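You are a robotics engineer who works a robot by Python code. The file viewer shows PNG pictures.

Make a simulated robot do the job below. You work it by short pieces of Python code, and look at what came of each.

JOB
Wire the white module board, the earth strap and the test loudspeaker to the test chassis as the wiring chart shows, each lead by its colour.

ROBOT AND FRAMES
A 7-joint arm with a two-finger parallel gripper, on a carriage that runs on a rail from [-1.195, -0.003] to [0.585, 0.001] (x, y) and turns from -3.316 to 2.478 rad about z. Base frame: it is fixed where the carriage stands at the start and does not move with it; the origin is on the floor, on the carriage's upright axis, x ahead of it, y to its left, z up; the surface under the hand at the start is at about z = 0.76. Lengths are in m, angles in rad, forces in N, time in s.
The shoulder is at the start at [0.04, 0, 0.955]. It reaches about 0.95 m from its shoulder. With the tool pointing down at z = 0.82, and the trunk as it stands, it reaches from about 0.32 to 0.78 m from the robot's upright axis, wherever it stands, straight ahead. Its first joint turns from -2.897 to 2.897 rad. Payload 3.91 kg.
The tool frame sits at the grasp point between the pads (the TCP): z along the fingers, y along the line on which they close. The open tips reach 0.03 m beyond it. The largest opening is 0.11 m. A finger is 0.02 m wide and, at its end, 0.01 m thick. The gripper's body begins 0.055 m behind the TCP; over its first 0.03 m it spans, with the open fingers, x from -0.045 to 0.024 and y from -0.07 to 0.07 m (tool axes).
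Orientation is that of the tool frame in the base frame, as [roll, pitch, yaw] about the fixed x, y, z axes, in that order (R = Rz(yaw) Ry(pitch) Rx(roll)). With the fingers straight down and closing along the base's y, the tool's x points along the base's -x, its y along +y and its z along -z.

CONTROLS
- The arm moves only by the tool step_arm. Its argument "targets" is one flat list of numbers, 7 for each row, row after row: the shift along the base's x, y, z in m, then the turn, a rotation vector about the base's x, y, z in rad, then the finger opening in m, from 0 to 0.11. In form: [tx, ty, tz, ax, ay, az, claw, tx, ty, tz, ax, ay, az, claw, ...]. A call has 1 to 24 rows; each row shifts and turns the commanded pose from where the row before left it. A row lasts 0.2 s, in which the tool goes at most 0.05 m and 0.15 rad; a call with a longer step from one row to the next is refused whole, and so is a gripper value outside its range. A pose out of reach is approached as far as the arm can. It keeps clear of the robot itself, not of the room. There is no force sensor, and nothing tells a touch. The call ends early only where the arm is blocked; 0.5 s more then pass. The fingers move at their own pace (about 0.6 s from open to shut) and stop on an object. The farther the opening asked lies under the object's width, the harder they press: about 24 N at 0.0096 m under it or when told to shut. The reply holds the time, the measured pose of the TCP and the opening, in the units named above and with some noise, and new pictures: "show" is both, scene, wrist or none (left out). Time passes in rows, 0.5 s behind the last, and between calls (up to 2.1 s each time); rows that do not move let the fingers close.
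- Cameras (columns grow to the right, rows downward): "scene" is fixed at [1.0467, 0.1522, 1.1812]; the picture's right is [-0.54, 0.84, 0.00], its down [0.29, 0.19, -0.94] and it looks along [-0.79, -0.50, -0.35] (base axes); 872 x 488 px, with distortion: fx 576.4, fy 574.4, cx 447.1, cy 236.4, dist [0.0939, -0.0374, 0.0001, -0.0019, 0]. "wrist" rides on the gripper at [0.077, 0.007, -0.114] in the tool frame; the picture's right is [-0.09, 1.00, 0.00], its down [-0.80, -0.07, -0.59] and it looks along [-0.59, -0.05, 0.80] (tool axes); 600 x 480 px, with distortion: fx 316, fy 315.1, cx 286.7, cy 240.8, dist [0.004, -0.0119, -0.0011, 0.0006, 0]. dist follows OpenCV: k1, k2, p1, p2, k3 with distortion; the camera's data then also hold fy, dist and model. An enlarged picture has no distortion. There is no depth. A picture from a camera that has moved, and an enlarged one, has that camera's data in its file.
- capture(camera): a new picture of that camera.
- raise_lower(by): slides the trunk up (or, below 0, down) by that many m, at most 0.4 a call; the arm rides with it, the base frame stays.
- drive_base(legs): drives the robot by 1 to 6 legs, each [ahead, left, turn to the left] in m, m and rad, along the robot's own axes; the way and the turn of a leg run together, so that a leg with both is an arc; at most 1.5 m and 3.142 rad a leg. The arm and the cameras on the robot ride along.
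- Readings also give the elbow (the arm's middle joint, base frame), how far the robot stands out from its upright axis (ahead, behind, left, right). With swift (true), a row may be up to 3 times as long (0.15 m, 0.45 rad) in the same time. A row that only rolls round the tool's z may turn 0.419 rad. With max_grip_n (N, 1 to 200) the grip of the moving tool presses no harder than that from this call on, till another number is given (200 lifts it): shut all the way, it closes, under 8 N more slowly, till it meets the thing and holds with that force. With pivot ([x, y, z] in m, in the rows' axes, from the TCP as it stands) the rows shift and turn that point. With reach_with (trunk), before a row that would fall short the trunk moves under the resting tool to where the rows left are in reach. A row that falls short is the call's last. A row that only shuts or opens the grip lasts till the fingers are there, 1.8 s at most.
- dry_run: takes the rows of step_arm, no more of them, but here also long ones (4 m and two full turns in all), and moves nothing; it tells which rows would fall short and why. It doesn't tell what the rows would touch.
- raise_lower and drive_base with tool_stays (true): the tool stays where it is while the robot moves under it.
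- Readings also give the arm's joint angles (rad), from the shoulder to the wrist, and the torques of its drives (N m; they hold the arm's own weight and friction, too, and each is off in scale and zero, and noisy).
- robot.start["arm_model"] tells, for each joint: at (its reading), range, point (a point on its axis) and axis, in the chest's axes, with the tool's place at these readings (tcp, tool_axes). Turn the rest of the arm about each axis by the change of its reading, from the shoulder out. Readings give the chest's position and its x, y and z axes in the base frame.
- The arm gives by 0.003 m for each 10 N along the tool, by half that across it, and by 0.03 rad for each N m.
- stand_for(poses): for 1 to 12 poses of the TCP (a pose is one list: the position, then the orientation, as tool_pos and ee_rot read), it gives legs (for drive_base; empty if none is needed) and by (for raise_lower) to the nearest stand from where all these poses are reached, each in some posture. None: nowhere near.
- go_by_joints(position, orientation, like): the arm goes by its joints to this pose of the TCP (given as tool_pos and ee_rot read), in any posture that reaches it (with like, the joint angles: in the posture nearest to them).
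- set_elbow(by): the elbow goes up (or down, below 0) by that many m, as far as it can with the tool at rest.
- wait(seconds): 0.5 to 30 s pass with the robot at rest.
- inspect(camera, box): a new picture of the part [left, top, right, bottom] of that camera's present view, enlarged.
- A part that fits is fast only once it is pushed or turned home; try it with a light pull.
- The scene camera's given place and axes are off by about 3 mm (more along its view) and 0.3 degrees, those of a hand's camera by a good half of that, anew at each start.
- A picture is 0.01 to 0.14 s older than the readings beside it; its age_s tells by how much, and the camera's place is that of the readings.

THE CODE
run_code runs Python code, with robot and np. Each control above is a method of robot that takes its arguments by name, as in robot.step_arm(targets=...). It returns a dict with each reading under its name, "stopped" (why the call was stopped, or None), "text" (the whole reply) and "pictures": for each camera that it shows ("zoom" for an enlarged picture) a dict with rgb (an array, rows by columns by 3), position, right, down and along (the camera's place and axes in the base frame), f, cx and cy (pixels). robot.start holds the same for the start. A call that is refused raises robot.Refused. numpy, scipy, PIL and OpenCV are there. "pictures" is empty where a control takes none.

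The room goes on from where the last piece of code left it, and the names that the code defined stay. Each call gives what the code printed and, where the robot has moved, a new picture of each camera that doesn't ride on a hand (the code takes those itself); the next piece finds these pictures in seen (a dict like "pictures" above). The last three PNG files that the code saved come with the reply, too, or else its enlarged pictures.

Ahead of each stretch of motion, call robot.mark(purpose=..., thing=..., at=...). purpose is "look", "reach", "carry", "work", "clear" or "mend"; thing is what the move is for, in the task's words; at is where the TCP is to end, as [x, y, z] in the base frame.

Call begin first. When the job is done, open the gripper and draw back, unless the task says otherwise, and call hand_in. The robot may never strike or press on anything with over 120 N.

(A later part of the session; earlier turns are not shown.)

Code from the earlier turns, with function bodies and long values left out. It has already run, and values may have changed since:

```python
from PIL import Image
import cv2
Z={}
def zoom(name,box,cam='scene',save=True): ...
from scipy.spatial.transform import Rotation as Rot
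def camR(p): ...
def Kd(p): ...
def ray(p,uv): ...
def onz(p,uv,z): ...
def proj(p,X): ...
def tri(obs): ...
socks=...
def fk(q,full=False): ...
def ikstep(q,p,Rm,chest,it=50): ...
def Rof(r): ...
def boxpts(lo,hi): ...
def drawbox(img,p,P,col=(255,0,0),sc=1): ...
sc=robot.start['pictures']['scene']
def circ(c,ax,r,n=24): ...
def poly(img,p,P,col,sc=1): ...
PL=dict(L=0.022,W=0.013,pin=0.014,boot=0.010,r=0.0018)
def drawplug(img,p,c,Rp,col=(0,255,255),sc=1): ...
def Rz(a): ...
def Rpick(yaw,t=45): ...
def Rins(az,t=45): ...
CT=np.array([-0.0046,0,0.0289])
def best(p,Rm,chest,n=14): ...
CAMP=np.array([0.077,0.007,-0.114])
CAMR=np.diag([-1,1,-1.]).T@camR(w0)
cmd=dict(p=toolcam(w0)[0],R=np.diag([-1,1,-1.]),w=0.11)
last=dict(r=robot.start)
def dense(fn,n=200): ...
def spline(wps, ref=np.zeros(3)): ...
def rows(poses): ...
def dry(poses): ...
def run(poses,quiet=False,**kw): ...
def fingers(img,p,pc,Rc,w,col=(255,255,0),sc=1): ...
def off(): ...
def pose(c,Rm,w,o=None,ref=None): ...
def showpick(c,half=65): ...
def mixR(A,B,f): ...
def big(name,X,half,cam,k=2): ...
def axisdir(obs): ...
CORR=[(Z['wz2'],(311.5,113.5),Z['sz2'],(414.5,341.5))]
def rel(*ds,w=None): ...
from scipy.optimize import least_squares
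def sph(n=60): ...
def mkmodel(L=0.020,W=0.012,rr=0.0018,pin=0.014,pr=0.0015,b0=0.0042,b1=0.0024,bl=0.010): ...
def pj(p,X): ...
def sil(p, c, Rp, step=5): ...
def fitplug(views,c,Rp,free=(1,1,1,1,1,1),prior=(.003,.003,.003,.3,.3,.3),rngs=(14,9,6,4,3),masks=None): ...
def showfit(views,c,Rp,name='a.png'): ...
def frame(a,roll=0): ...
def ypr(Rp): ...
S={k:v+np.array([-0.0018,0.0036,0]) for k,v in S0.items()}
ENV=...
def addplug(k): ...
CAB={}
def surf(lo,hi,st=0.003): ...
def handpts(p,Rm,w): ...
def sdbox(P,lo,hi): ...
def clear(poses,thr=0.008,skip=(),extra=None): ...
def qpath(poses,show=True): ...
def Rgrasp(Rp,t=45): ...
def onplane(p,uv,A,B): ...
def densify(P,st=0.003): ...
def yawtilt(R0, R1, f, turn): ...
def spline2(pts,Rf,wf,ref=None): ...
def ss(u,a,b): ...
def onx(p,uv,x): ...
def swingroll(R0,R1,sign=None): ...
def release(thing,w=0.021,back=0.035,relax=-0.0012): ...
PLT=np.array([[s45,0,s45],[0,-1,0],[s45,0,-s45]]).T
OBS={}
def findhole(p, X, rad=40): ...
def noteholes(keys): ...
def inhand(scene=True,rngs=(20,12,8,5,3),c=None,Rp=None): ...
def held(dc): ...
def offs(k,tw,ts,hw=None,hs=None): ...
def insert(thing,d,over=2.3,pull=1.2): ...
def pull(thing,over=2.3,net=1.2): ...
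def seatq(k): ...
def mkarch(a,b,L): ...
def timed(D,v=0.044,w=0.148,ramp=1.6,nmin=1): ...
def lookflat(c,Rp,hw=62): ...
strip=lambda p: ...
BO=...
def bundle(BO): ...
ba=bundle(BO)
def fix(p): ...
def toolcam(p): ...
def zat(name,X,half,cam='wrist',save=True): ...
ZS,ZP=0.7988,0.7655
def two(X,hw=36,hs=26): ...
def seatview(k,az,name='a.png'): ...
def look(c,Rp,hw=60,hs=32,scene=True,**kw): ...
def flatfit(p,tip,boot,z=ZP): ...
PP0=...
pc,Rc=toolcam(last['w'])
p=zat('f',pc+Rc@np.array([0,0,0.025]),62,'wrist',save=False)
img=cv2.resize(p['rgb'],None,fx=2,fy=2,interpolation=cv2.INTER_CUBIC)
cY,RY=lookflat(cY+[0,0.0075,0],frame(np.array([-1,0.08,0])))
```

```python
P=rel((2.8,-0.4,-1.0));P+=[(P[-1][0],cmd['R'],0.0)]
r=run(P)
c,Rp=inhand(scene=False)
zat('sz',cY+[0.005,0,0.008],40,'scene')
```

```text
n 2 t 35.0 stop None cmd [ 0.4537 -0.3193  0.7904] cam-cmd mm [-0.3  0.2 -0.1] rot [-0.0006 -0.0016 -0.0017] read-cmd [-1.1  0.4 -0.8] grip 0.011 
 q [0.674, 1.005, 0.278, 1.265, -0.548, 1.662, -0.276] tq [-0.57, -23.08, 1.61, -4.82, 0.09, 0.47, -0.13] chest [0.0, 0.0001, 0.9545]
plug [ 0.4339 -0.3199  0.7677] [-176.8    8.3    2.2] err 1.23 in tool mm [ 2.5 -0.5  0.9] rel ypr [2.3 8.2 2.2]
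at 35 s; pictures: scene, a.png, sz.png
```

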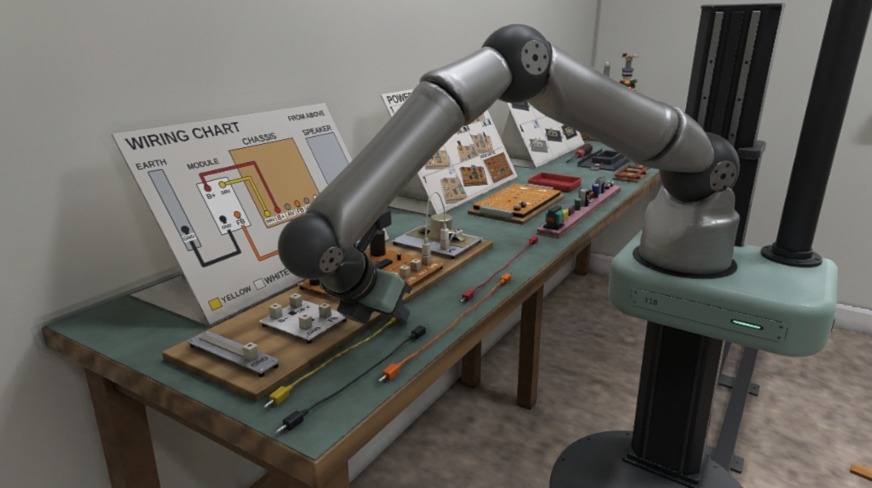

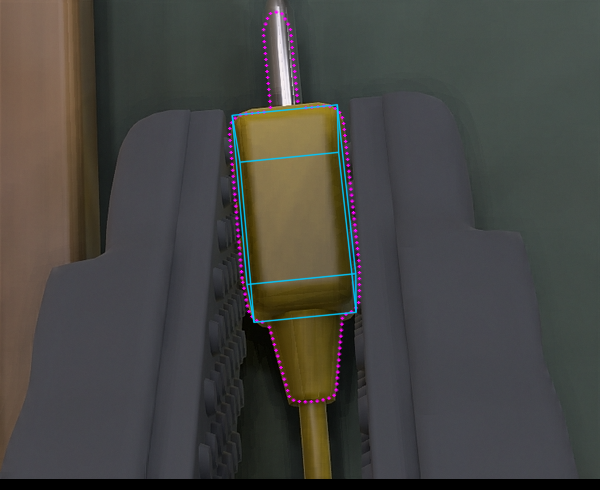

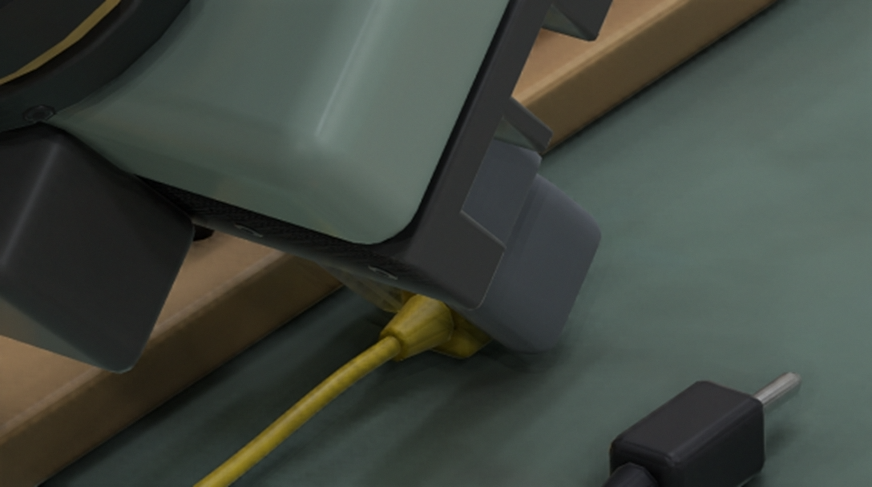

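```python
CH,PP=held((1.6,0,1.4));OFF=np.array([-0.0004,0.0005,-0.0003])
def tow(P,tip,d0,C):
    tip=np.array(tip[:2],float)
    for p,Rm,w in P:
        c=p+Rm@C;a=Rm@PLT[:,0];f=np.arcsin(np.clip(-a[2],0,1))/(np.pi/2)
        dm=d0-0.086*(0.55*f+0.45*f*f)-max(0,c[2]-0.83)*0.6;v=tip-c[:2];n=np.linalg.norm(v)
        if n>dm:tip=c[:2]+v/n*dm
    v=tip-c[:2];print('free tip ->',tip,'dist',np.linalg.norm(v).round(3),'dir',np.degrees(np.arctan2(v[1],v[0])).round())
R0=cmd['R'];RI=Rins(-16);tg=S['cDRV']+[0,0,0.029]
D,d=spline2([(0.435,-0.305,0.795),(0.428,-0.272,0.82),(0.428,-0.30,0.833),tg],lambda u:mixR(R0,RI,ss(u,0.06,0.68)),lambda u:0,CH)
print(d)
P=timed(D);print(len(P));clear(P,0.02,extra=PP,skip=('table','wood'));Q=qpath(P);tow(D,(0.688,-0.319),0.254,CH);r=dry(P)
```

```text
[0.     0.1749 0.4058 0.5757 1.    ]
14
near: {('plug', 'cDRV'): (5.0, 13)}
q end [ 1.74  0.65  0.95  2.19 -0.14 -0.07 -0.64] min [ 0.67  0.34  0.28  1.28 -0.54 -0.16 -0.64] max [ 1.75  0.98  1.    2.33 -0.05  1.67 -0.16] maxstep 0.21 err 0.0
free tip -> [ 0.5911 -0.3103] dist 0.168 dir 23.0
every row is in reach
at 35 s; pictures: scene
```

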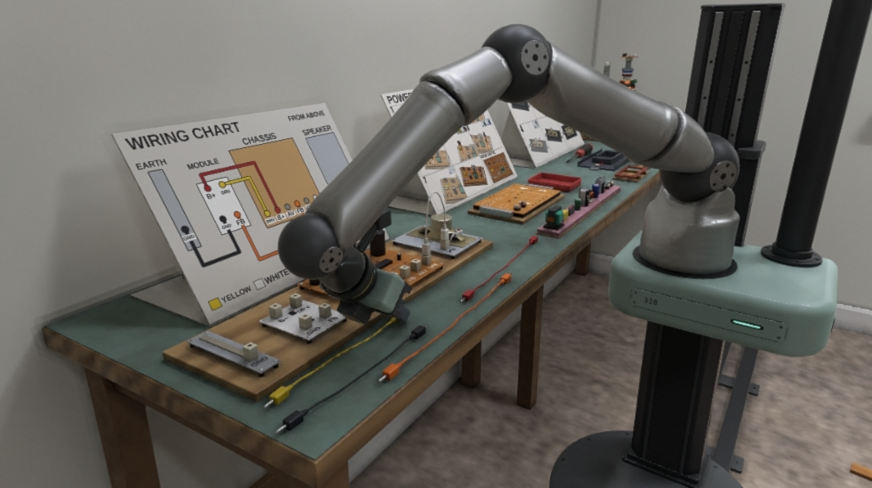

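```python
D,d=spline2([(0.434,-0.302,0.795),(0.422,-0.262,0.818),(0.417,-0.285,0.833),tg],lambda u:mixR(R0,RI,ss(u,0.05,0.58)),lambda u:0,CH)
P=timed(D);print(len(P));clear(P,0.02,extra=PP,skip=('table','wood'));Q=qpath(P);tow(D,(0.688,-0.319),0.254,CH);r=dry(P)
print('elbow',fk(Q[-1,:7],True)[2][3]+[0,0,0.956])
if 'every row' in r['text']:
    robot.mark(purpose='carry',thing='yellow lead, left plug to the chassis DRV socket',at=[float(x) for x in S['cDRV']+[0,0,0.01]-RI@CH])
    r=run(P)
    two(S['cDRV']+[0,0,0.008],40,30)
```

```text
15
near: {('plug', 'cDRV'): (5.0, 14)}
q end [ 1.74  0.64  0.95  2.19 -0.21 -0.07 -0.58] min [ 0.67  0.32  0.28  1.28 -0.54 -0.19 -0.58] max [ 1.78  0.98  1.02  2.42 -0.08  1.67 -0.15] maxstep 0.25 err 0.0
free tip -> [ 0.5833 -0.3024] dist 0.164 dir 27.0
every row is in reach
elbow [ 0.0293 -0.2476  1.2466]
n 15 t 38.5 stop None cmd [ 0.4143 -0.3705  0.8475] cam-cmd mm [-0.3  0.  -0.4] rot [-0.0026  0.0031  0.0042] read-cmd [-1.9  0.4 -1.2] grip 0.0109 
 q [1.74, 0.642, 0.942, 2.19, -0.25, -0.072, -0.539] tq [-0.03, -13.9, 3.8, -4.41, 0.23, -0.55, -0.04] chest [-0.0001, 0.0002, 0.9551]
at 39 s; pictures: scene, a.png, b.png
```

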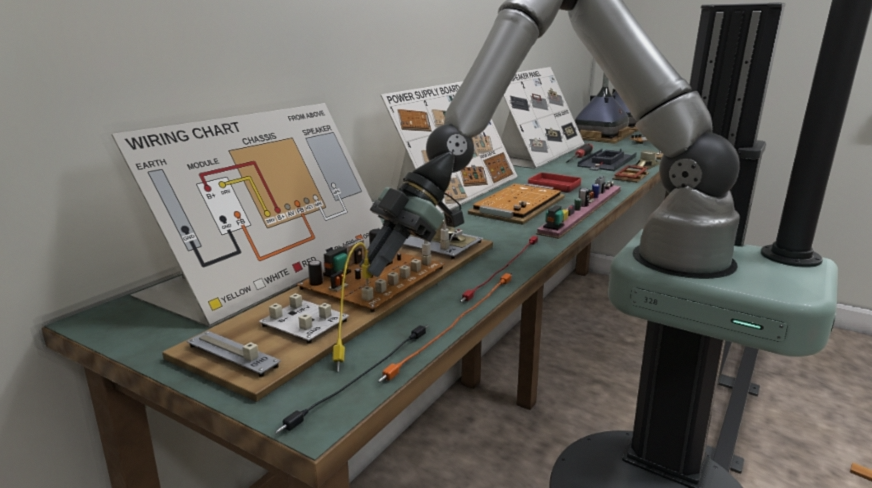

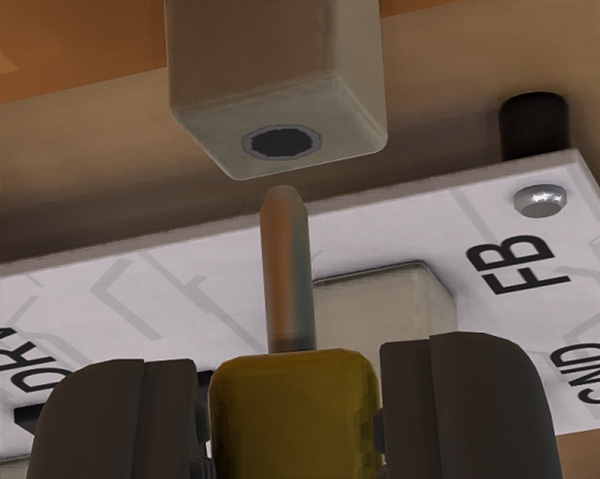

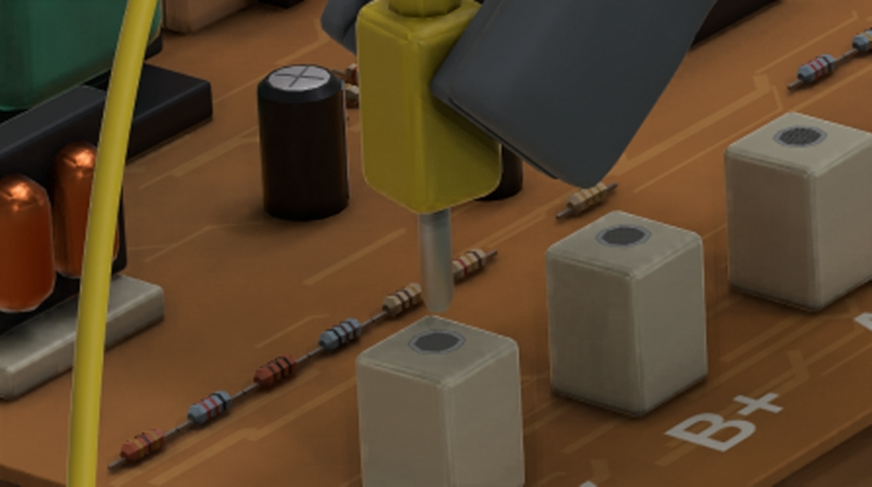

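```python
d,Hh=offs('cDRV',(282,190),(438,309))
print('axis',axisdir([(Z['wz'],(284.5,215),(293,348)),(Z['sz'],(437.5,295),(433,213))]))
pc,Rc=toolcam(last['w'])
V=[zat('wz2',pc+Rc@CH-[0,0,0.003],60,'wrist',save=False),zat('sz2',pc+Rc@CH,34,'scene',save=False)]
c,Rp,e=fitplug(V,pc+Rc@CH,Rc@PLT,prior=(.002,.002,.002,.03,.1,.03),rngs=(14,9,6,4,3));showfit(V,c,Rp);print(c,Rp[:,0],ypr((Rc@PLT).T@Rp),e,(Rc.T@(c-pc)-CT)*1e3)
```

```text
hole px [281.3 142.3] [409.3 308.4] H (array([ 0.4366, -0.3785,  0.8005]), [2.03, 2.03]) T (array([ 0.4359, -0.3769,  0.8026]), [0.35, 0.35]) 
 tip-hole mm [-0.71  1.56  2.07] tip in tool [ 0.0151 -0.0001  0.0475]
axis [0.0081 0.0022 1.    ]
[ 0.4353 -0.3767  0.827 ] [ 0.0046 -0.0028 -1.    ] [-0.1  0.4  0.6] 0.8982187956223002 [ 3.031  -0.148   1.0268]
at 39 s; pictures: a.png
```

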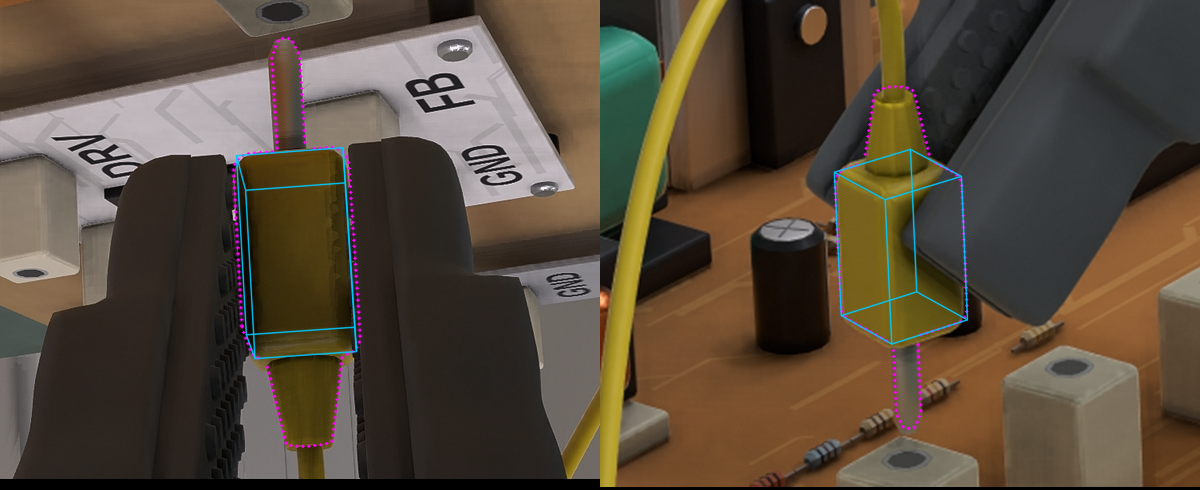

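```python
CORR.pop()
def offs(k,tw,ts,hw,hs):
    a,b=Z['wz'],Z['sz']
    H=tri([(a,hw),(b,hs)]);T=tri([(a,tw),(b,ts)]);d=(T[0]-H[0])*1e3
    pc,Rc=toolcam(a);print('H',H,'T',T,'\n tip-hole mm',d.round(2),'tip in tool',Rc.T@(T[0]-pc));return d
d=offs('cDRV',(282,190),(438,309),(281.3,142.3),(436,342))
```

```text
H (array([ 0.4363, -0.377 ,  0.7988]), [0.27, 0.27]) T (array([ 0.4359, -0.3769,  0.8026]), [0.35, 0.35]) 
 tip-hole mm [-0.47  0.05  3.78] tip in tool [ 0.0151 -0.0001  0.0475]
at 39 s; pictures: none, as the robot has not moved
```

```python
r=insert('yellow lead, press plug into the chassis DRV socket',d,over=4.3)
p=seatview('cDRV',-16,'a.png')
zat('wz',S['cDRV']+[0,0,0.008],45)
```

```text
n 7 t 40.4 stop None cmd [ 0.4148 -0.3706  0.8254] cam-cmd mm [-2.3 -0.7  3.8] rot [-0.0065 -0.001   0.0037] read-cmd [-2.2  0.1  4. ] grip 0.0109 
 q [1.696, 0.674, 0.89, 2.196, -0.257, -0.126, -0.552] tq [-0.25, -9.79, 1.96, -2.0, 0.02, 0.42, -0.17] chest [-0.001, 0.0004, 0.955]
at 41 s; pictures: scene, a.png, wz.png
```

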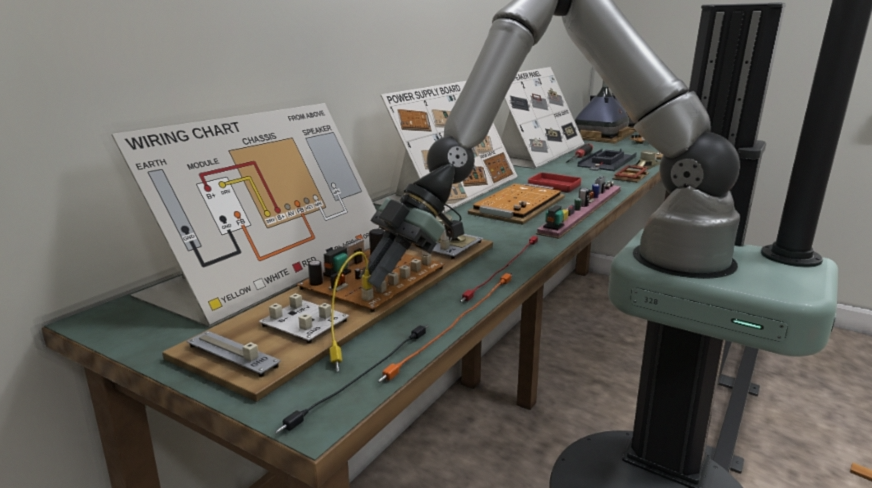

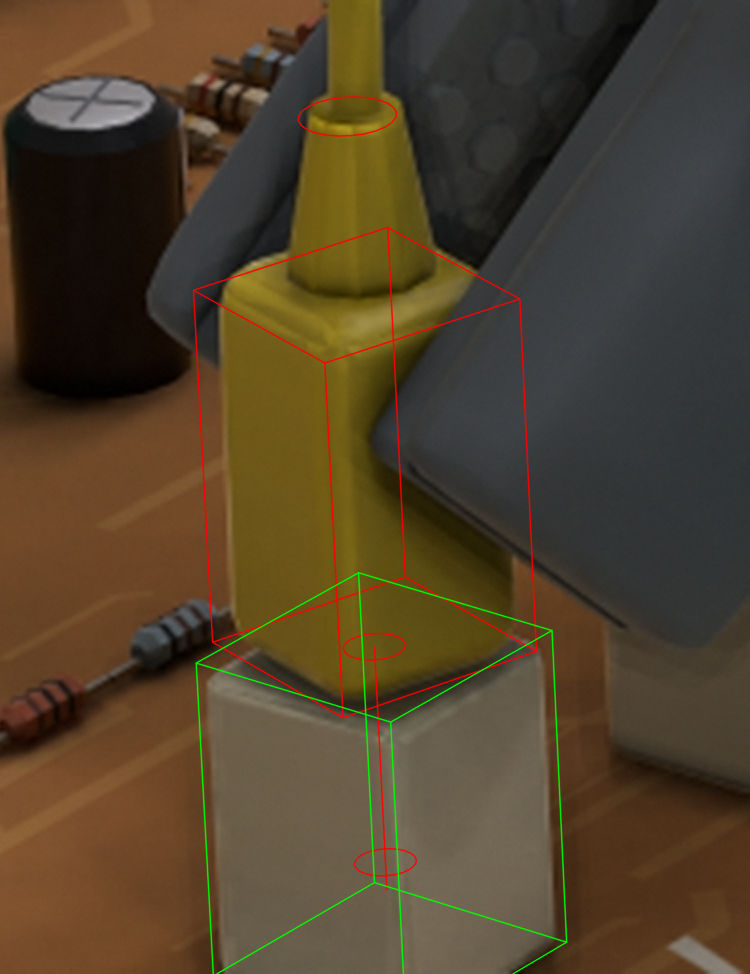

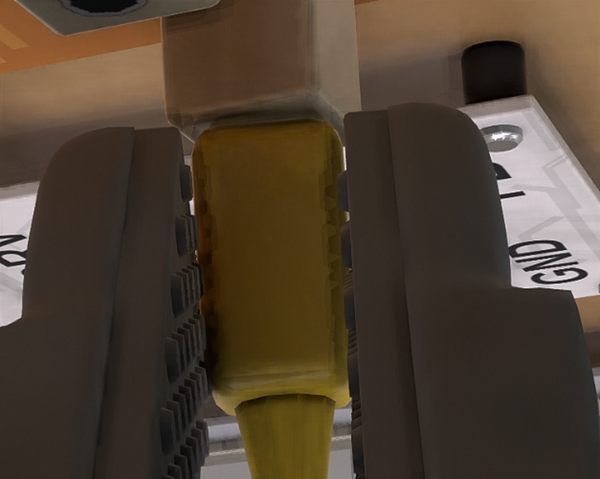

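```python
q0_=Z['sq']
r=pull('yellow lead, light pull on the plug in the chassis DRV socket',4.2,1.0)
addplug('cDRV')
def moved(a,b,k):
    # shift of the plug's body between two like pictures, mm upward
    u=proj(a,S[k]+[0,0,0.024]).round().astype(int);s=np.linalg.norm(proj(a,S[k]+[0,0,0.001])-proj(a,S[k]));h=int(9*s)
    f=lambda p:cv2.cvtColor(p['rgb'],cv2.COLOR_RGB2GRAY).astype(np.float32)[max(0,u[1]-h):u[1]+h,u[0]-h:u[0]+h]
    sh,_=cv2.phaseCorrelate(f(a),f(b));print('rose by mm',round(-sh[1]/s,2))
p=seatview('cDRV',-16,'c.png');moved(q0_,p,'cDRV')
X=np.array([0.575,-0.315,0.775])
zat('wz',X,35,'wrist');zat('sz',X,38,'scene')
```

```text
n 2 t 41.2 stop None cmd [ 0.4148 -0.3706  0.8306] cam-cmd mm [-1.9  0.5 -2.1] rot [-0.0026  0.0065  0.0042] read-cmd [-1.9 -0.  -0.9] grip 0.0109 
 q [1.695, 0.667, 0.888, 2.194, -0.253, -0.113, -0.548] tq [-1.47, -14.95, 5.12, -4.71, 0.13, -0.56, -0.01] chest [0.0015, -0.0006, 0.9552]
rose by mm -0.03
at 41 s; pictures: scene, c.png, wz.png, sz.png
```

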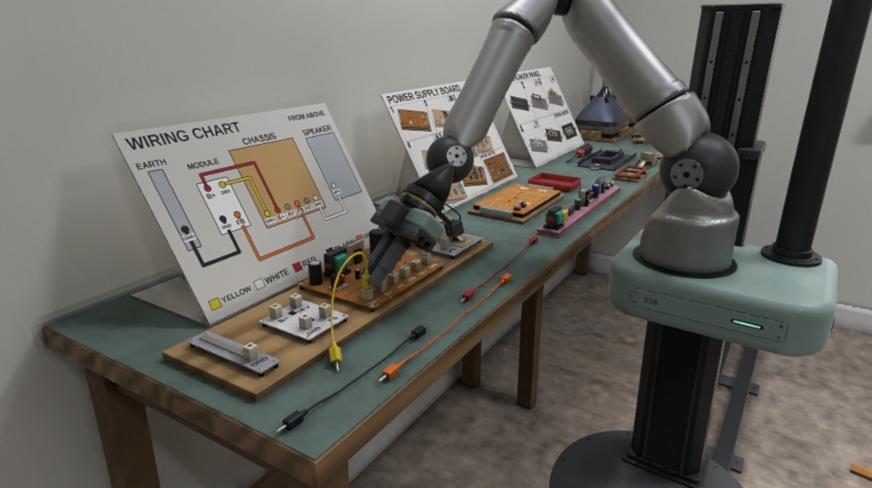

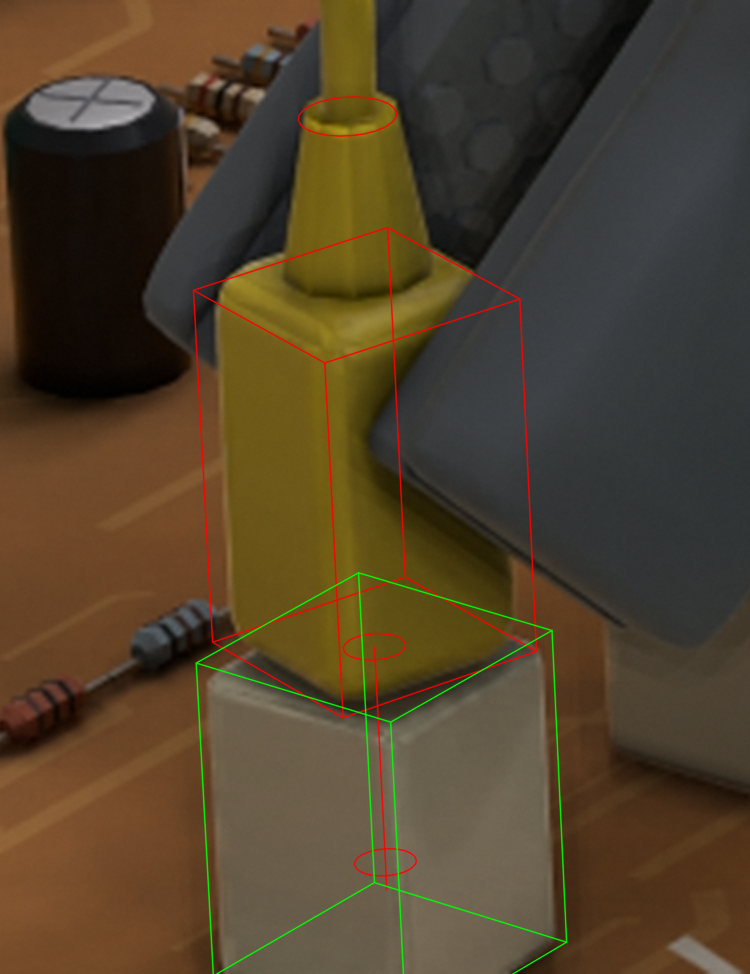

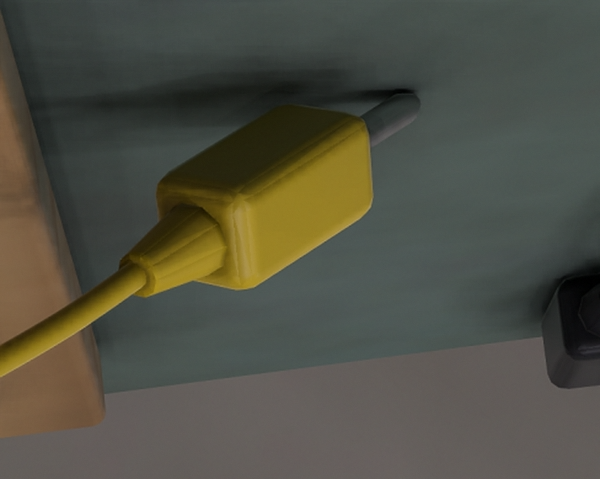

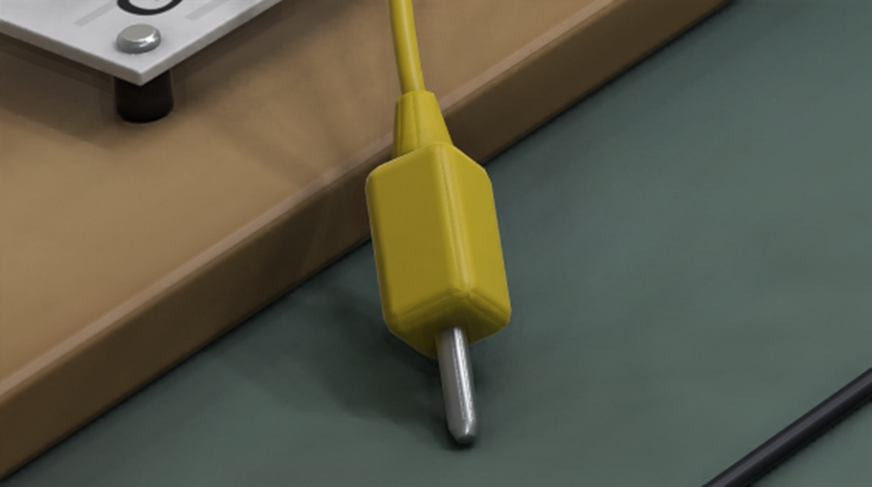

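```python
def rollof(Rp):
    F0=frame(Rp[:,0]);return (np.degrees(np.arctan2(Rp[:,1]@F0[:,2],Rp[:,1]@F0[:,1]))+45)%90-45
def fitfree(V,tips,boots):
    T=tri(list(zip(V,tips)));B=tri(list(zip(V,boots)));print(T,B,np.linalg.norm(T[0]-B[0]))
    a=(T[0]-B[0])/np.linalg.norm(T[0]-B[0])
    fits=[fitplug(V,(T[0]+B[0])/2-0.002*a,frame(a,ro),prior=(.002,.002,.002,.5,.05,.05)) for ro in (-35,-15,10,35)]
    for f in fits:print(f[0],ypr(f[1]),rollof(f[1]).round(1),round(f[2],2))
    c,Rp,_=min(fits,key=lambda f:f[2]);showfit(V,c,Rp);return c,Rp
c2,R2=fitfree([Z['wz'],Z['sz']],[(412,101),(465,437)],[(138,276),(416,99)])
zat('s14',np.array([0.5,-0.35,0.83]),110,'scene')
```

```text
(array([ 0.5851, -0.3021,  0.7594]), [0.38, 0.38]) (array([ 0.5596, -0.3314,  0.7812]), [0.26, 0.26]) 0.04450601816638607
[ 0.5714 -0.3184  0.7714] [ 48.5  28.7 -30.7] -30.7 0.61
[ 0.5714 -0.3184  0.7714] [ 48.5  28.6 -30.6] -30.6 0.6
[ 0.5713 -0.3184  0.7713] [48.5 29.3 22.3] 22.3 0.58
[ 0.5713 -0.3184  0.7713] [48.5 29.3 22.4] 22.4 0.67
at 41 s; pictures: a.png, s14.png
```

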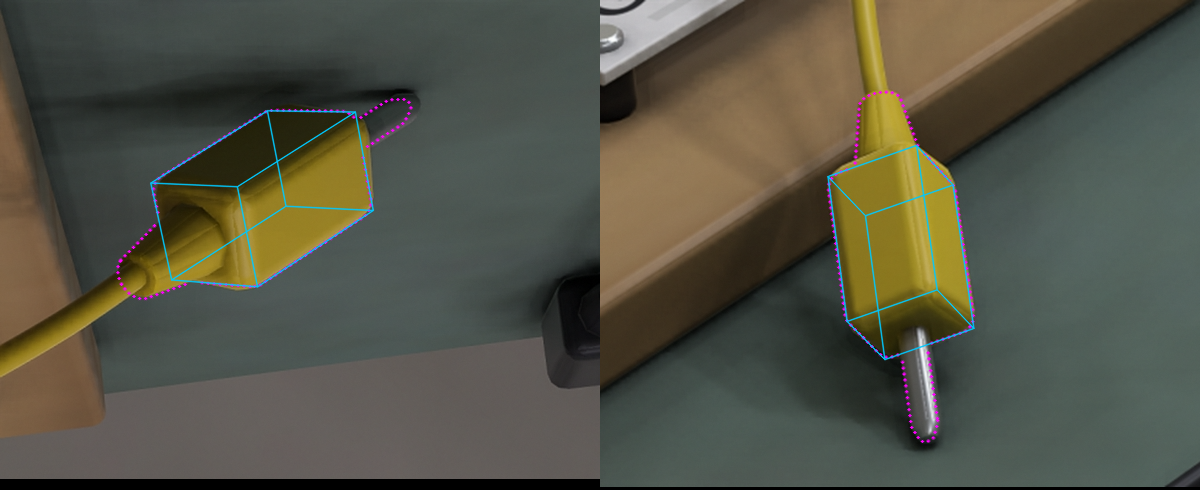

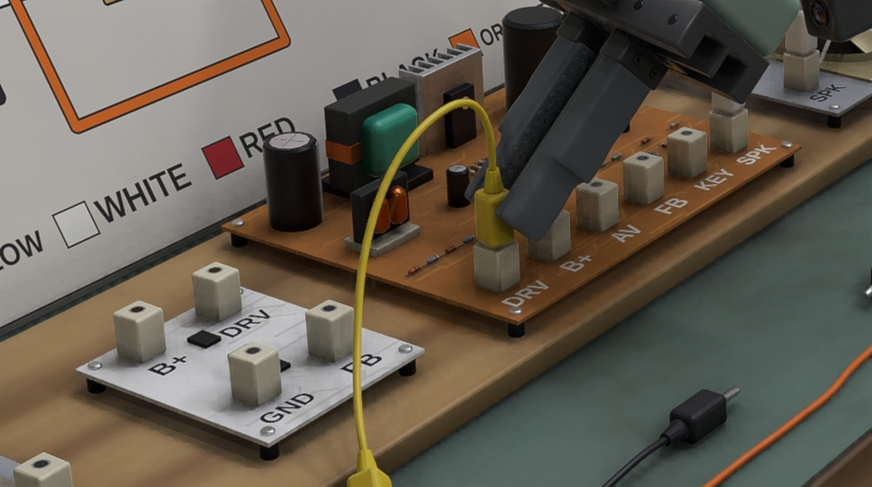

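```python
def rollsheet(V,c,a,rolls,name='a.png',h=170):
    rowsI=[]
    for p in V:
        u=proj(p,c).astype(int);ims=[]
        for ro in rolls:
            img=p['rgb'].copy();Rp=frame(a,ro)
            for sy in(-1,1):
                for sz in(-1,1):
                    if (Rp@np.array([0,sy,sz]))@(np.array(p['position'])-c)>-0.2: poly(img,p,np.array([[-.008,sy*.00547,sz*.00547],[.008,sy*.00547,sz*.00547]])@Rp.T+c,(255,0,255))
            img=cv2.copyMakeBorder(img,h,h,h,h,cv2.BORDER_CONSTANT)[u[1]:u[1]+2*h,u[0]:u[0]+2*h].copy();cv2.putText(img,str(ro),(5,22),0,0.7,(255,255,255),2);ims.append(img)
        rowsI.append(np.hstack(ims))
    Image.fromarray(np.vstack(rowsI)).save(name)
rollsheet([Z['wz'],Z['sz']],c2,R2[:,0],(22,30,38,-31))
ENV['wood']=((0.093,-0.52,0.76),(0.683,-0.3412,0.7715));ENV['table']=((-1.2,-0.8,0.7),(0.73,-0.219,0.7595))
p=Z['s14'];arch=np.array([onx(p,u,x) for u,x in [((492,168),.4365),((488,120),.441),((463,101),.456),((420,130),.479),((375,215),.508),((358,320),.533),((362,448),.5596)]]);print(arch,np.linalg.norm(np.diff(arch,axis=0),axis=1).sum())
CAB['yellow']=densify(arch)
for ro in (15,20,25,30):
    RG=Rgrasp(frame(R2[:,0],ro));print(ro,RG[:,2],end=' ');clear([pose(c2,RG,0.02,ref=CH)])
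```

```text
[[ 0.4365 -0.3764  0.8296]
 [ 0.441  -0.3732  0.8517]
 [ 0.456  -0.3717  0.8648]
 [ 0.479  -0.3725  0.8611]
 [ 0.508  -0.3694  0.8395]
 [ 0.533  -0.3566  0.8125]
 [ 0.5596 -0.3327  0.7827]] 0.18780805876209974
15 [ 0.0503  0.3331 -0.9416] near: {('f+', 'table'): (5.8, 0), ('f+', 'wood'): (2.0, 0)}
20 [ 0.0123  0.3789 -0.9254] near: {('f+', 'table'): (4.4, 0), ('f+', 'wood'): (0.8, 0)}
25 [-0.0228  0.4253 -0.9048] near: {('f+', 'table'): (3.2, 0), ('f+', 'wood'): (0.6, 0)}
30 [-0.0545  0.472  -0.8799] near: {('f+', 'table'): (2.0, 0), ('f+', 'wood'): (-0.2, 0)}
at 41 s; pictures: a.png
```

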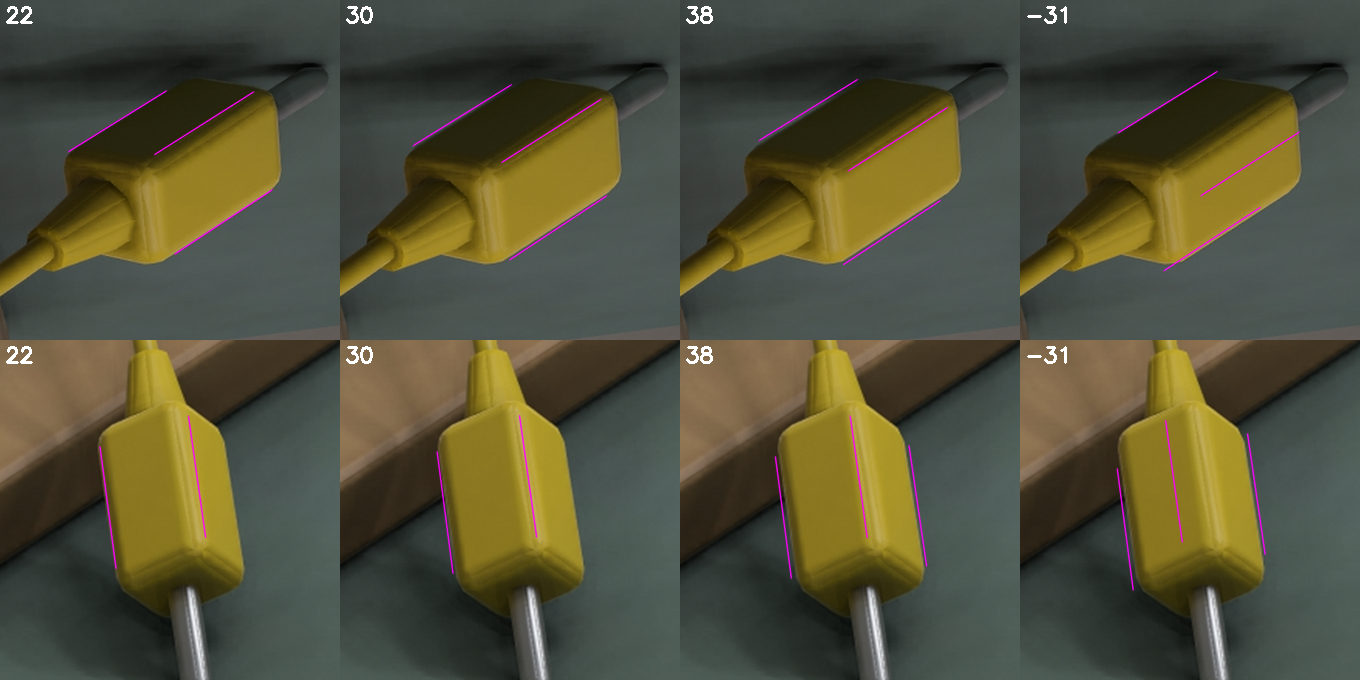

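```python
MODEL=mkmodel(L=0.0205,W=0.011,rr=0.0016,pin=0.014,pr=0.0015,b0=0.004,b1=0.0023,bl=0.010);PL.update(W=0.011,L=0.0205)
c2,R2,e=fitplug([Z['wz'],Z['sz']],c2,frame(R2[:,0],35),prior=(.002,.002,.002,.1,.05,.05));print(c2,ypr(R2),e)
r=release('yellow lead, left plug',relax=-0.001)
CG=CT+np.array([0.001,0,0.0005])
RG=Rgrasp(frame(R2[:,0],28));F=swingroll(cmd['R'],RG,+1)
cg=c2-0.0015*RG[:,1];pre=cg-RG[:,2]*0.026
clear([pose(cg,RG,0.02,ref=CG)])
D,d=spline2([(0.45,-0.325,0.865),(0.535,-0.305,0.855),pre+[0.008,-0.003,0.02],pre],lambda u:F(ss(u,0.0,0.9),ss(u,0.0,0.92)),lambda u:0.021,CG)
P=timed(D);print(len(P));clear(P,0.012);Q=qpath(P);r=dry(P)
```

```text
[ 0.5713 -0.3184  0.7712] [48.7 29.4 40.3] 0.9294255475912407
n 4 t 42.5 stop None cmd [ 0.391  -0.3637  0.8543] cam-cmd mm [-0.8  0.9 -0.4] rot [0.0024 0.0008 0.0029] read-cmd [-0.9  0.9 -0.9] grip 0.0209 
 q [1.845, 0.625, 1.016, 2.246, -0.272, -0.066, -0.534] tq [1.19, -12.21, 4.4, -4.35, -0.02, -0.52, -0.2] chest [0.0015, -0.0004, 0.9554]
swing 59 roll 144
near: {('f+', 'table'): (2.3, 0), ('f+', 'wood'): (1.0, 0)}
21
near: {}
q end [0.75 1.06 0.17 0.91 0.19 1.5  1.91] min [ 0.74  0.46  0.17  0.86 -0.24 -0.04 -0.5 ] max [1.85 1.07 1.05 2.25 0.19 1.54 1.93] maxstep 0.16 err 0.0
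every row is in reach
at 42 s; pictures: scene
```

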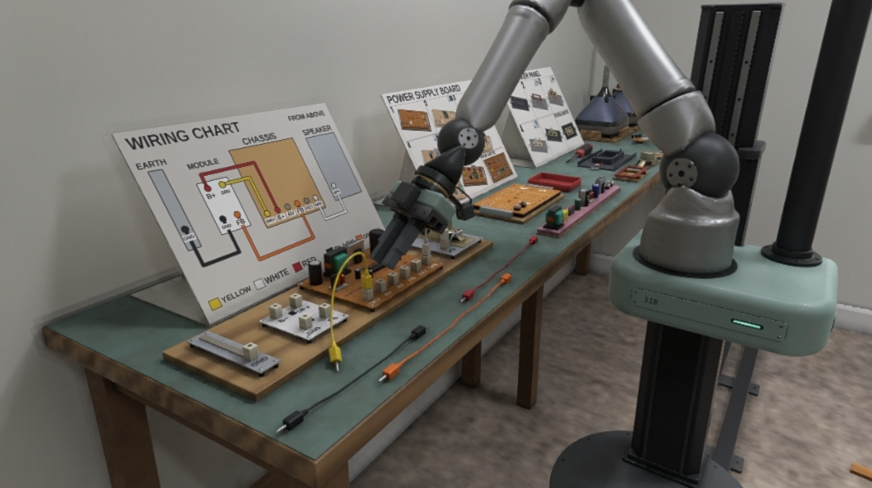

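```python
robot.mark(purpose='reach',thing='yellow lead, right plug',at=[float(x) for x in cg-RG@CG])
r=run(P)
R2=frame(R2[:,0],36)
c2b,R2b=look(c2,R2,rngs=(25,16,9,6,4),prior=(.003,.003,.003,.05,.01,.02))
Image.fromarray(last['w']['rgb']).save('b.png')
```

```text
n 21 t 47.1 stop None cmd [ 0.5765 -0.3411  0.8222] cam-cmd mm [-1.9 -1.  -1.2] rot [ 0.0008 -0.0056 -0.0007] read-cmd [-2.3  0.6  0.4] grip 0.0209 
 q [0.747, 1.059, 0.169, 0.918, 0.199, 1.494, 1.908] tq [0.13, -25.5, 1.13, -6.29, 0.45, 0.24, -0.12] chest [-0.0002, -0.0001, 0.9552]
plug [ 0.5714 -0.3186  0.771 ] [49.2 29.2 40.3] err 0.88 in tool mm [ 2.9  0.9 26.3] rel ypr [ 0.6  0.3 12.2]
at 47 s; pictures: scene, a.png, b.png
```

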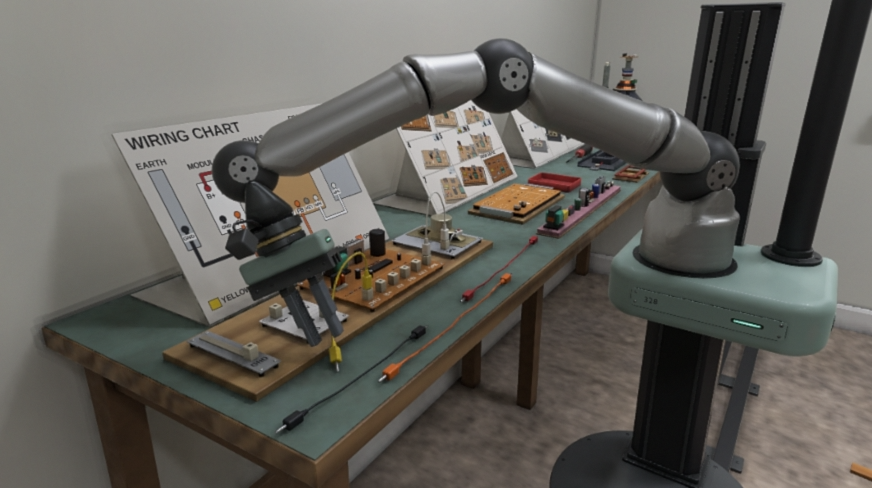

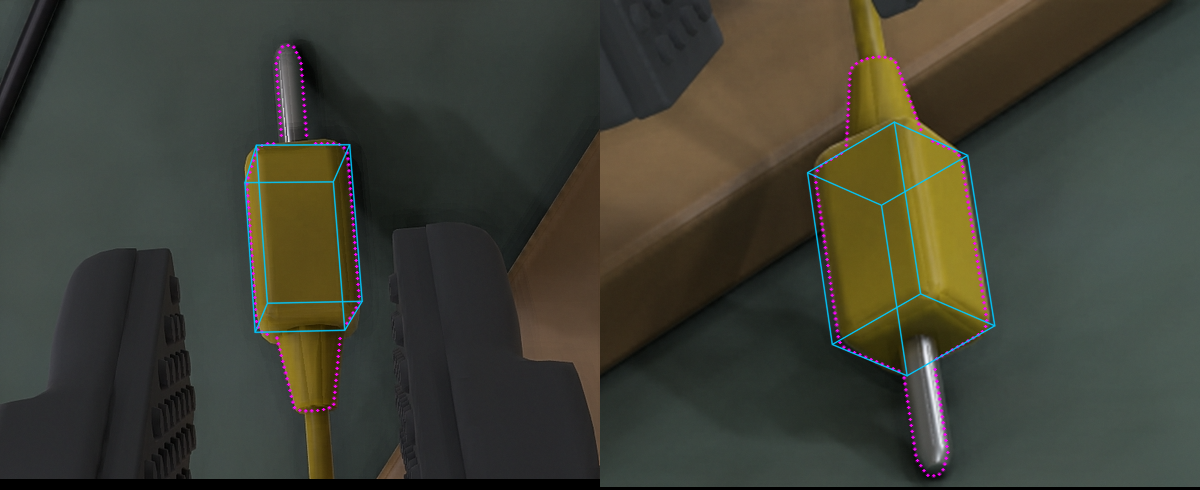

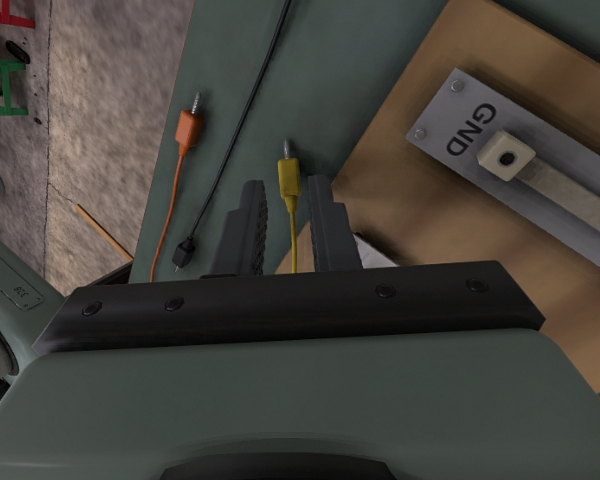

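```python
def downgrip(dt,w=0.0205):
    Rg=cmd['R'];p0=cmd['p'].copy();dt=np.array(dt)*1e-3;lat=Rg@np.array([dt[0],dt[1],0]);ax=Rg[:,2]*dt[2]
    return run([(p0+lat*g+ax*f,Rg,cmd['w']) for f,g in ((0.25,0.7),(0.7,1),(0.95,1),(1,1))]+[(p0+lat+ax,Rg,0)])
r=downgrip((1.8,-0.8,25.8))
c,Rp=inhand()
```

```text
n 5 t 48.6 stop None cmd [ 0.5765 -0.328   0.7999] cam-cmd mm [-1.8 -0.3 -0.9] rot [-0.0008 -0.0052  0.0014] read-cmd [-1.3  1.1 -1.4] grip 0.0112 
 q [0.75, 1.059, 0.204, 0.99, 0.175, 1.421, 1.916] tq [0.2, -24.74, 1.24, -6.38, 0.52, 0.22, -0.09] chest [-0.0002, -0.0001, 0.955]
plug [ 0.5693 -0.3161  0.7708] [46.9 28.  26.8] err 0.91 in tool mm [ 0.1 -0.6  1.9] rel ypr [-0.8 -1.8 -0.1]
at 49 s; pictures: scene, a.png
```

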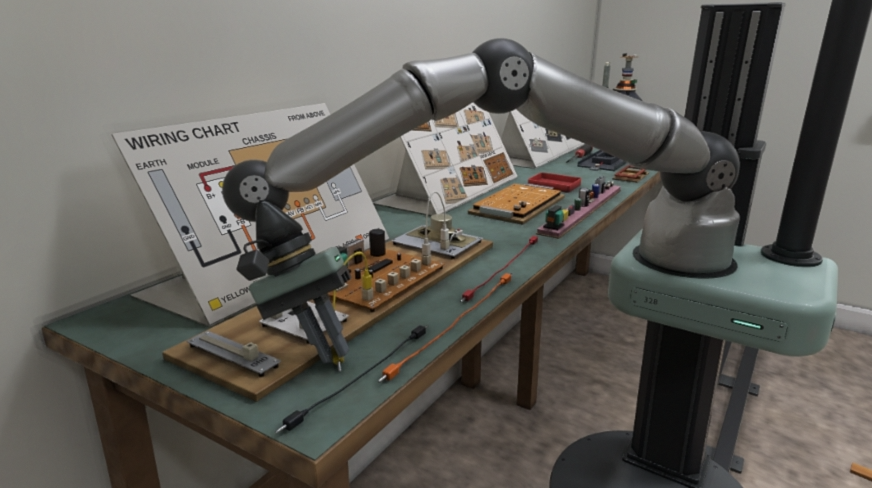

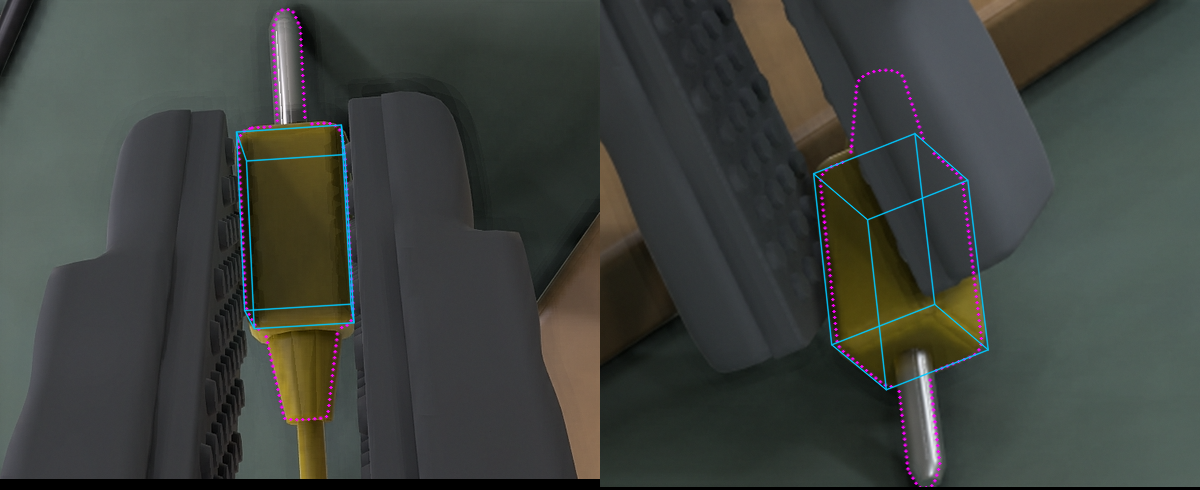

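```python
CH,PP=held((0.3,-0.3,1.2));OFF=np.array([-0.001,0.0002,-0.0006])
R0=cmd['R'];RI=Rins(-108);tg=S['mDRV']+[0,0,0.0295]
D,d=spline2([(0.562,-0.325,0.805),(0.545,-0.37,0.84),(0.522,-0.425,0.84),tg],lambda u:mixR(R0,RI,ss(u,0.06,0.85)),lambda u:0,CH)
P=timed(D);print(len(P));clear(P,0.015,extra=PP,skip=('table','wood','yellow'));Q=qpath(P);r=dry(P)
if 'every row' in r['text']:
    robot.mark(purpose='carry',thing='yellow lead, right plug to the module DRV socket',at=[float(x) for x in S['mDRV']+[0,0,0.01]-RI@CH])
    r=run(P)
    two(S['mDRV']+[0,0,0.008],40,30)
```

```text
12
near: {('plug', 'mDRV'): (5.2, 11)}
q end [ 0.35  0.81 -0.23  1.46 -0.81  0.9   1.92] min [ 0.33  0.79 -0.23  0.98 -0.81  0.9   1.81] max [0.75 1.05 0.2  1.47 0.17 1.46 1.92] maxstep 0.12 err 0.0
every row is in reach
n 12 t 51.5 stop None cmd [ 0.5214 -0.4261  0.8472] cam-cmd mm [-2.9 -0.4 -0.4] rot [ 0.0007 -0.001   0.0014] read-cmd [-3.   0.6  0.3] grip 0.0112 
 q [0.351, 0.806, -0.234, 1.477, -0.812, 0.888, 1.918] tq [0.26, -21.91, -2.3, -5.89, -0.49, 0.11, -0.15] chest [-0.0003, 0.0, 0.9547]
at 51 s; pictures: scene, a.png, b.png
```

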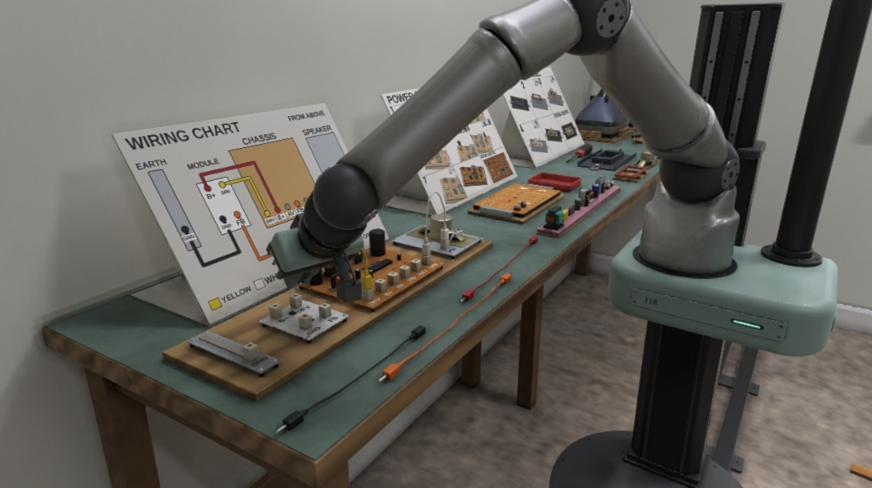

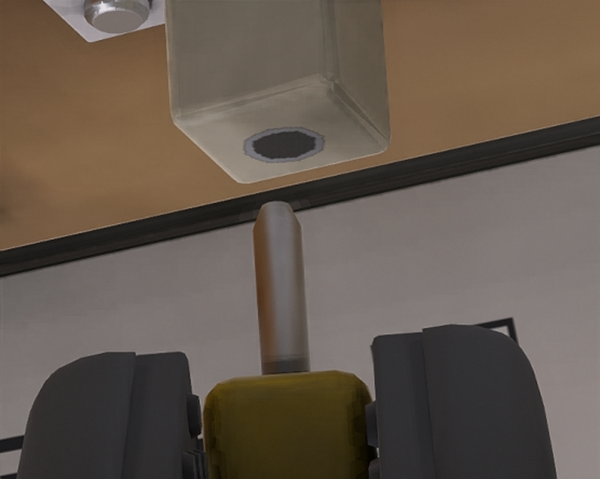

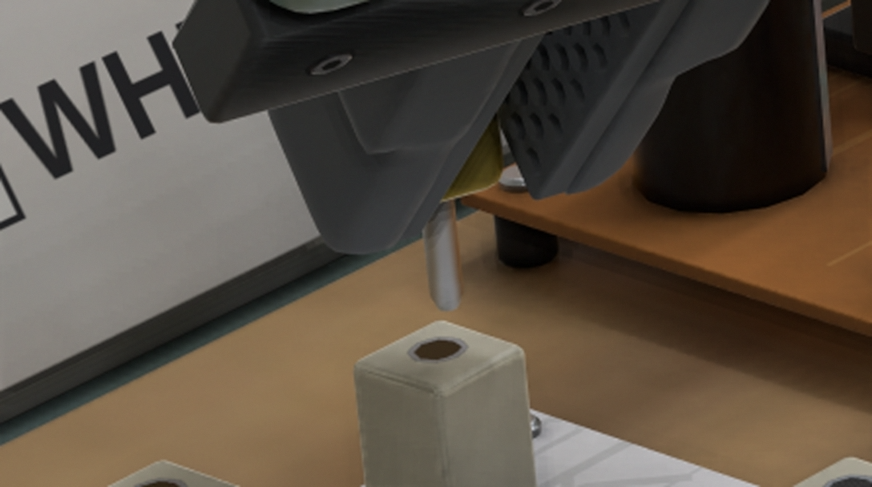

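```python
d=offs('mDRV',(275,206),(447,307),(284.5,145),(437.5,349.5))
print('axis',axisdir([(Z['wz'],(277.5,230),(286,370)),(Z['sz'],(445.5,293),(440.5,232))]))
a,b=Z['wz'],Z['sz']
Image.fromarray(np.hstack([cv2.resize(a['rgb'][110:390,200:370],None,fx=3,fy=3,interpolation=cv2.INTER_CUBIC),cv2.resize(b['rgb'][170:380,380:500],None,fx=4,fy=4,interpolation=cv2.INTER_CUBIC)])).save('c.png')
```

```text
H (array([ 0.5113, -0.4508,  0.7983]), [0.53, 0.53]) T (array([ 0.5109, -0.4491,  0.8035]), [0.58, 0.58]) 
 tip-hole mm [-0.37  1.69  5.23] tip in tool [ 0.0137 -0.0003  0.0475]
axis [0.0094 0.0314 0.9995]
at 51 s; pictures: c.png
```

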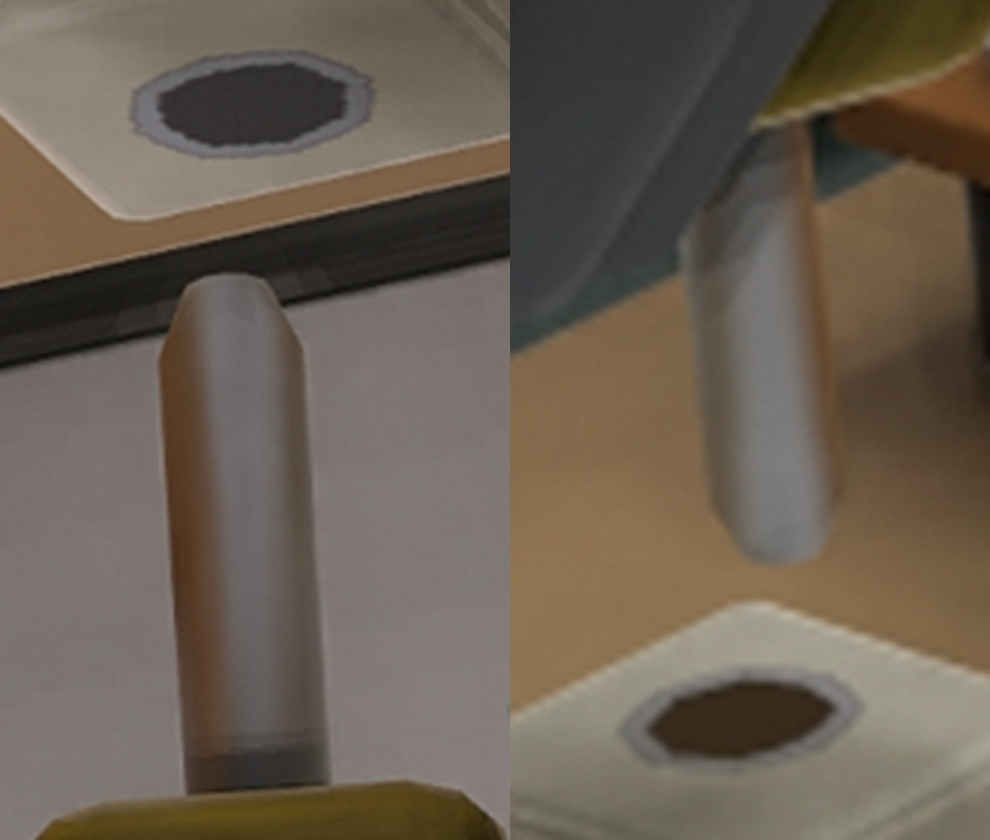

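```python
d=offs('mDRV',(276.3,206),(447.4,307.9),(283.7,144.3),(437.6,349.1))
r=insert('yellow lead, press plug into the module DRV socket',d,over=4.6)
p=seatview('mDRV',-108,'a.png')
g1=zat('wz',S['mDRV']+[0,0,0.008],45)
```

```text
H (array([ 0.5112, -0.4509,  0.7982]), [0.49, 0.49]) T (array([ 0.5111, -0.4488,  0.8036]), [0.62, 0.62]) 
 tip-hole mm [-0.06  2.07  5.41] tip in tool [ 0.0139 -0.0002  0.0471]
n 7 t 53.2 stop None cmd [ 0.5215 -0.4282  0.8232] cam-cmd mm [-1.2  1.3  4.2] rot [-0.008   0.0042 -0.0028] read-cmd [-0.4  0.8  2.9] grip 0.0112 
 q [0.34, 0.848, -0.25, 1.47, -0.82, 0.867, 1.95] tq [-1.3, -16.65, -0.59, -4.53, 0.53, -0.69, -0.02] chest [-0.0007, 0.0002, 0.9547]
at 53 s; pictures: scene, a.png, wz.png
```

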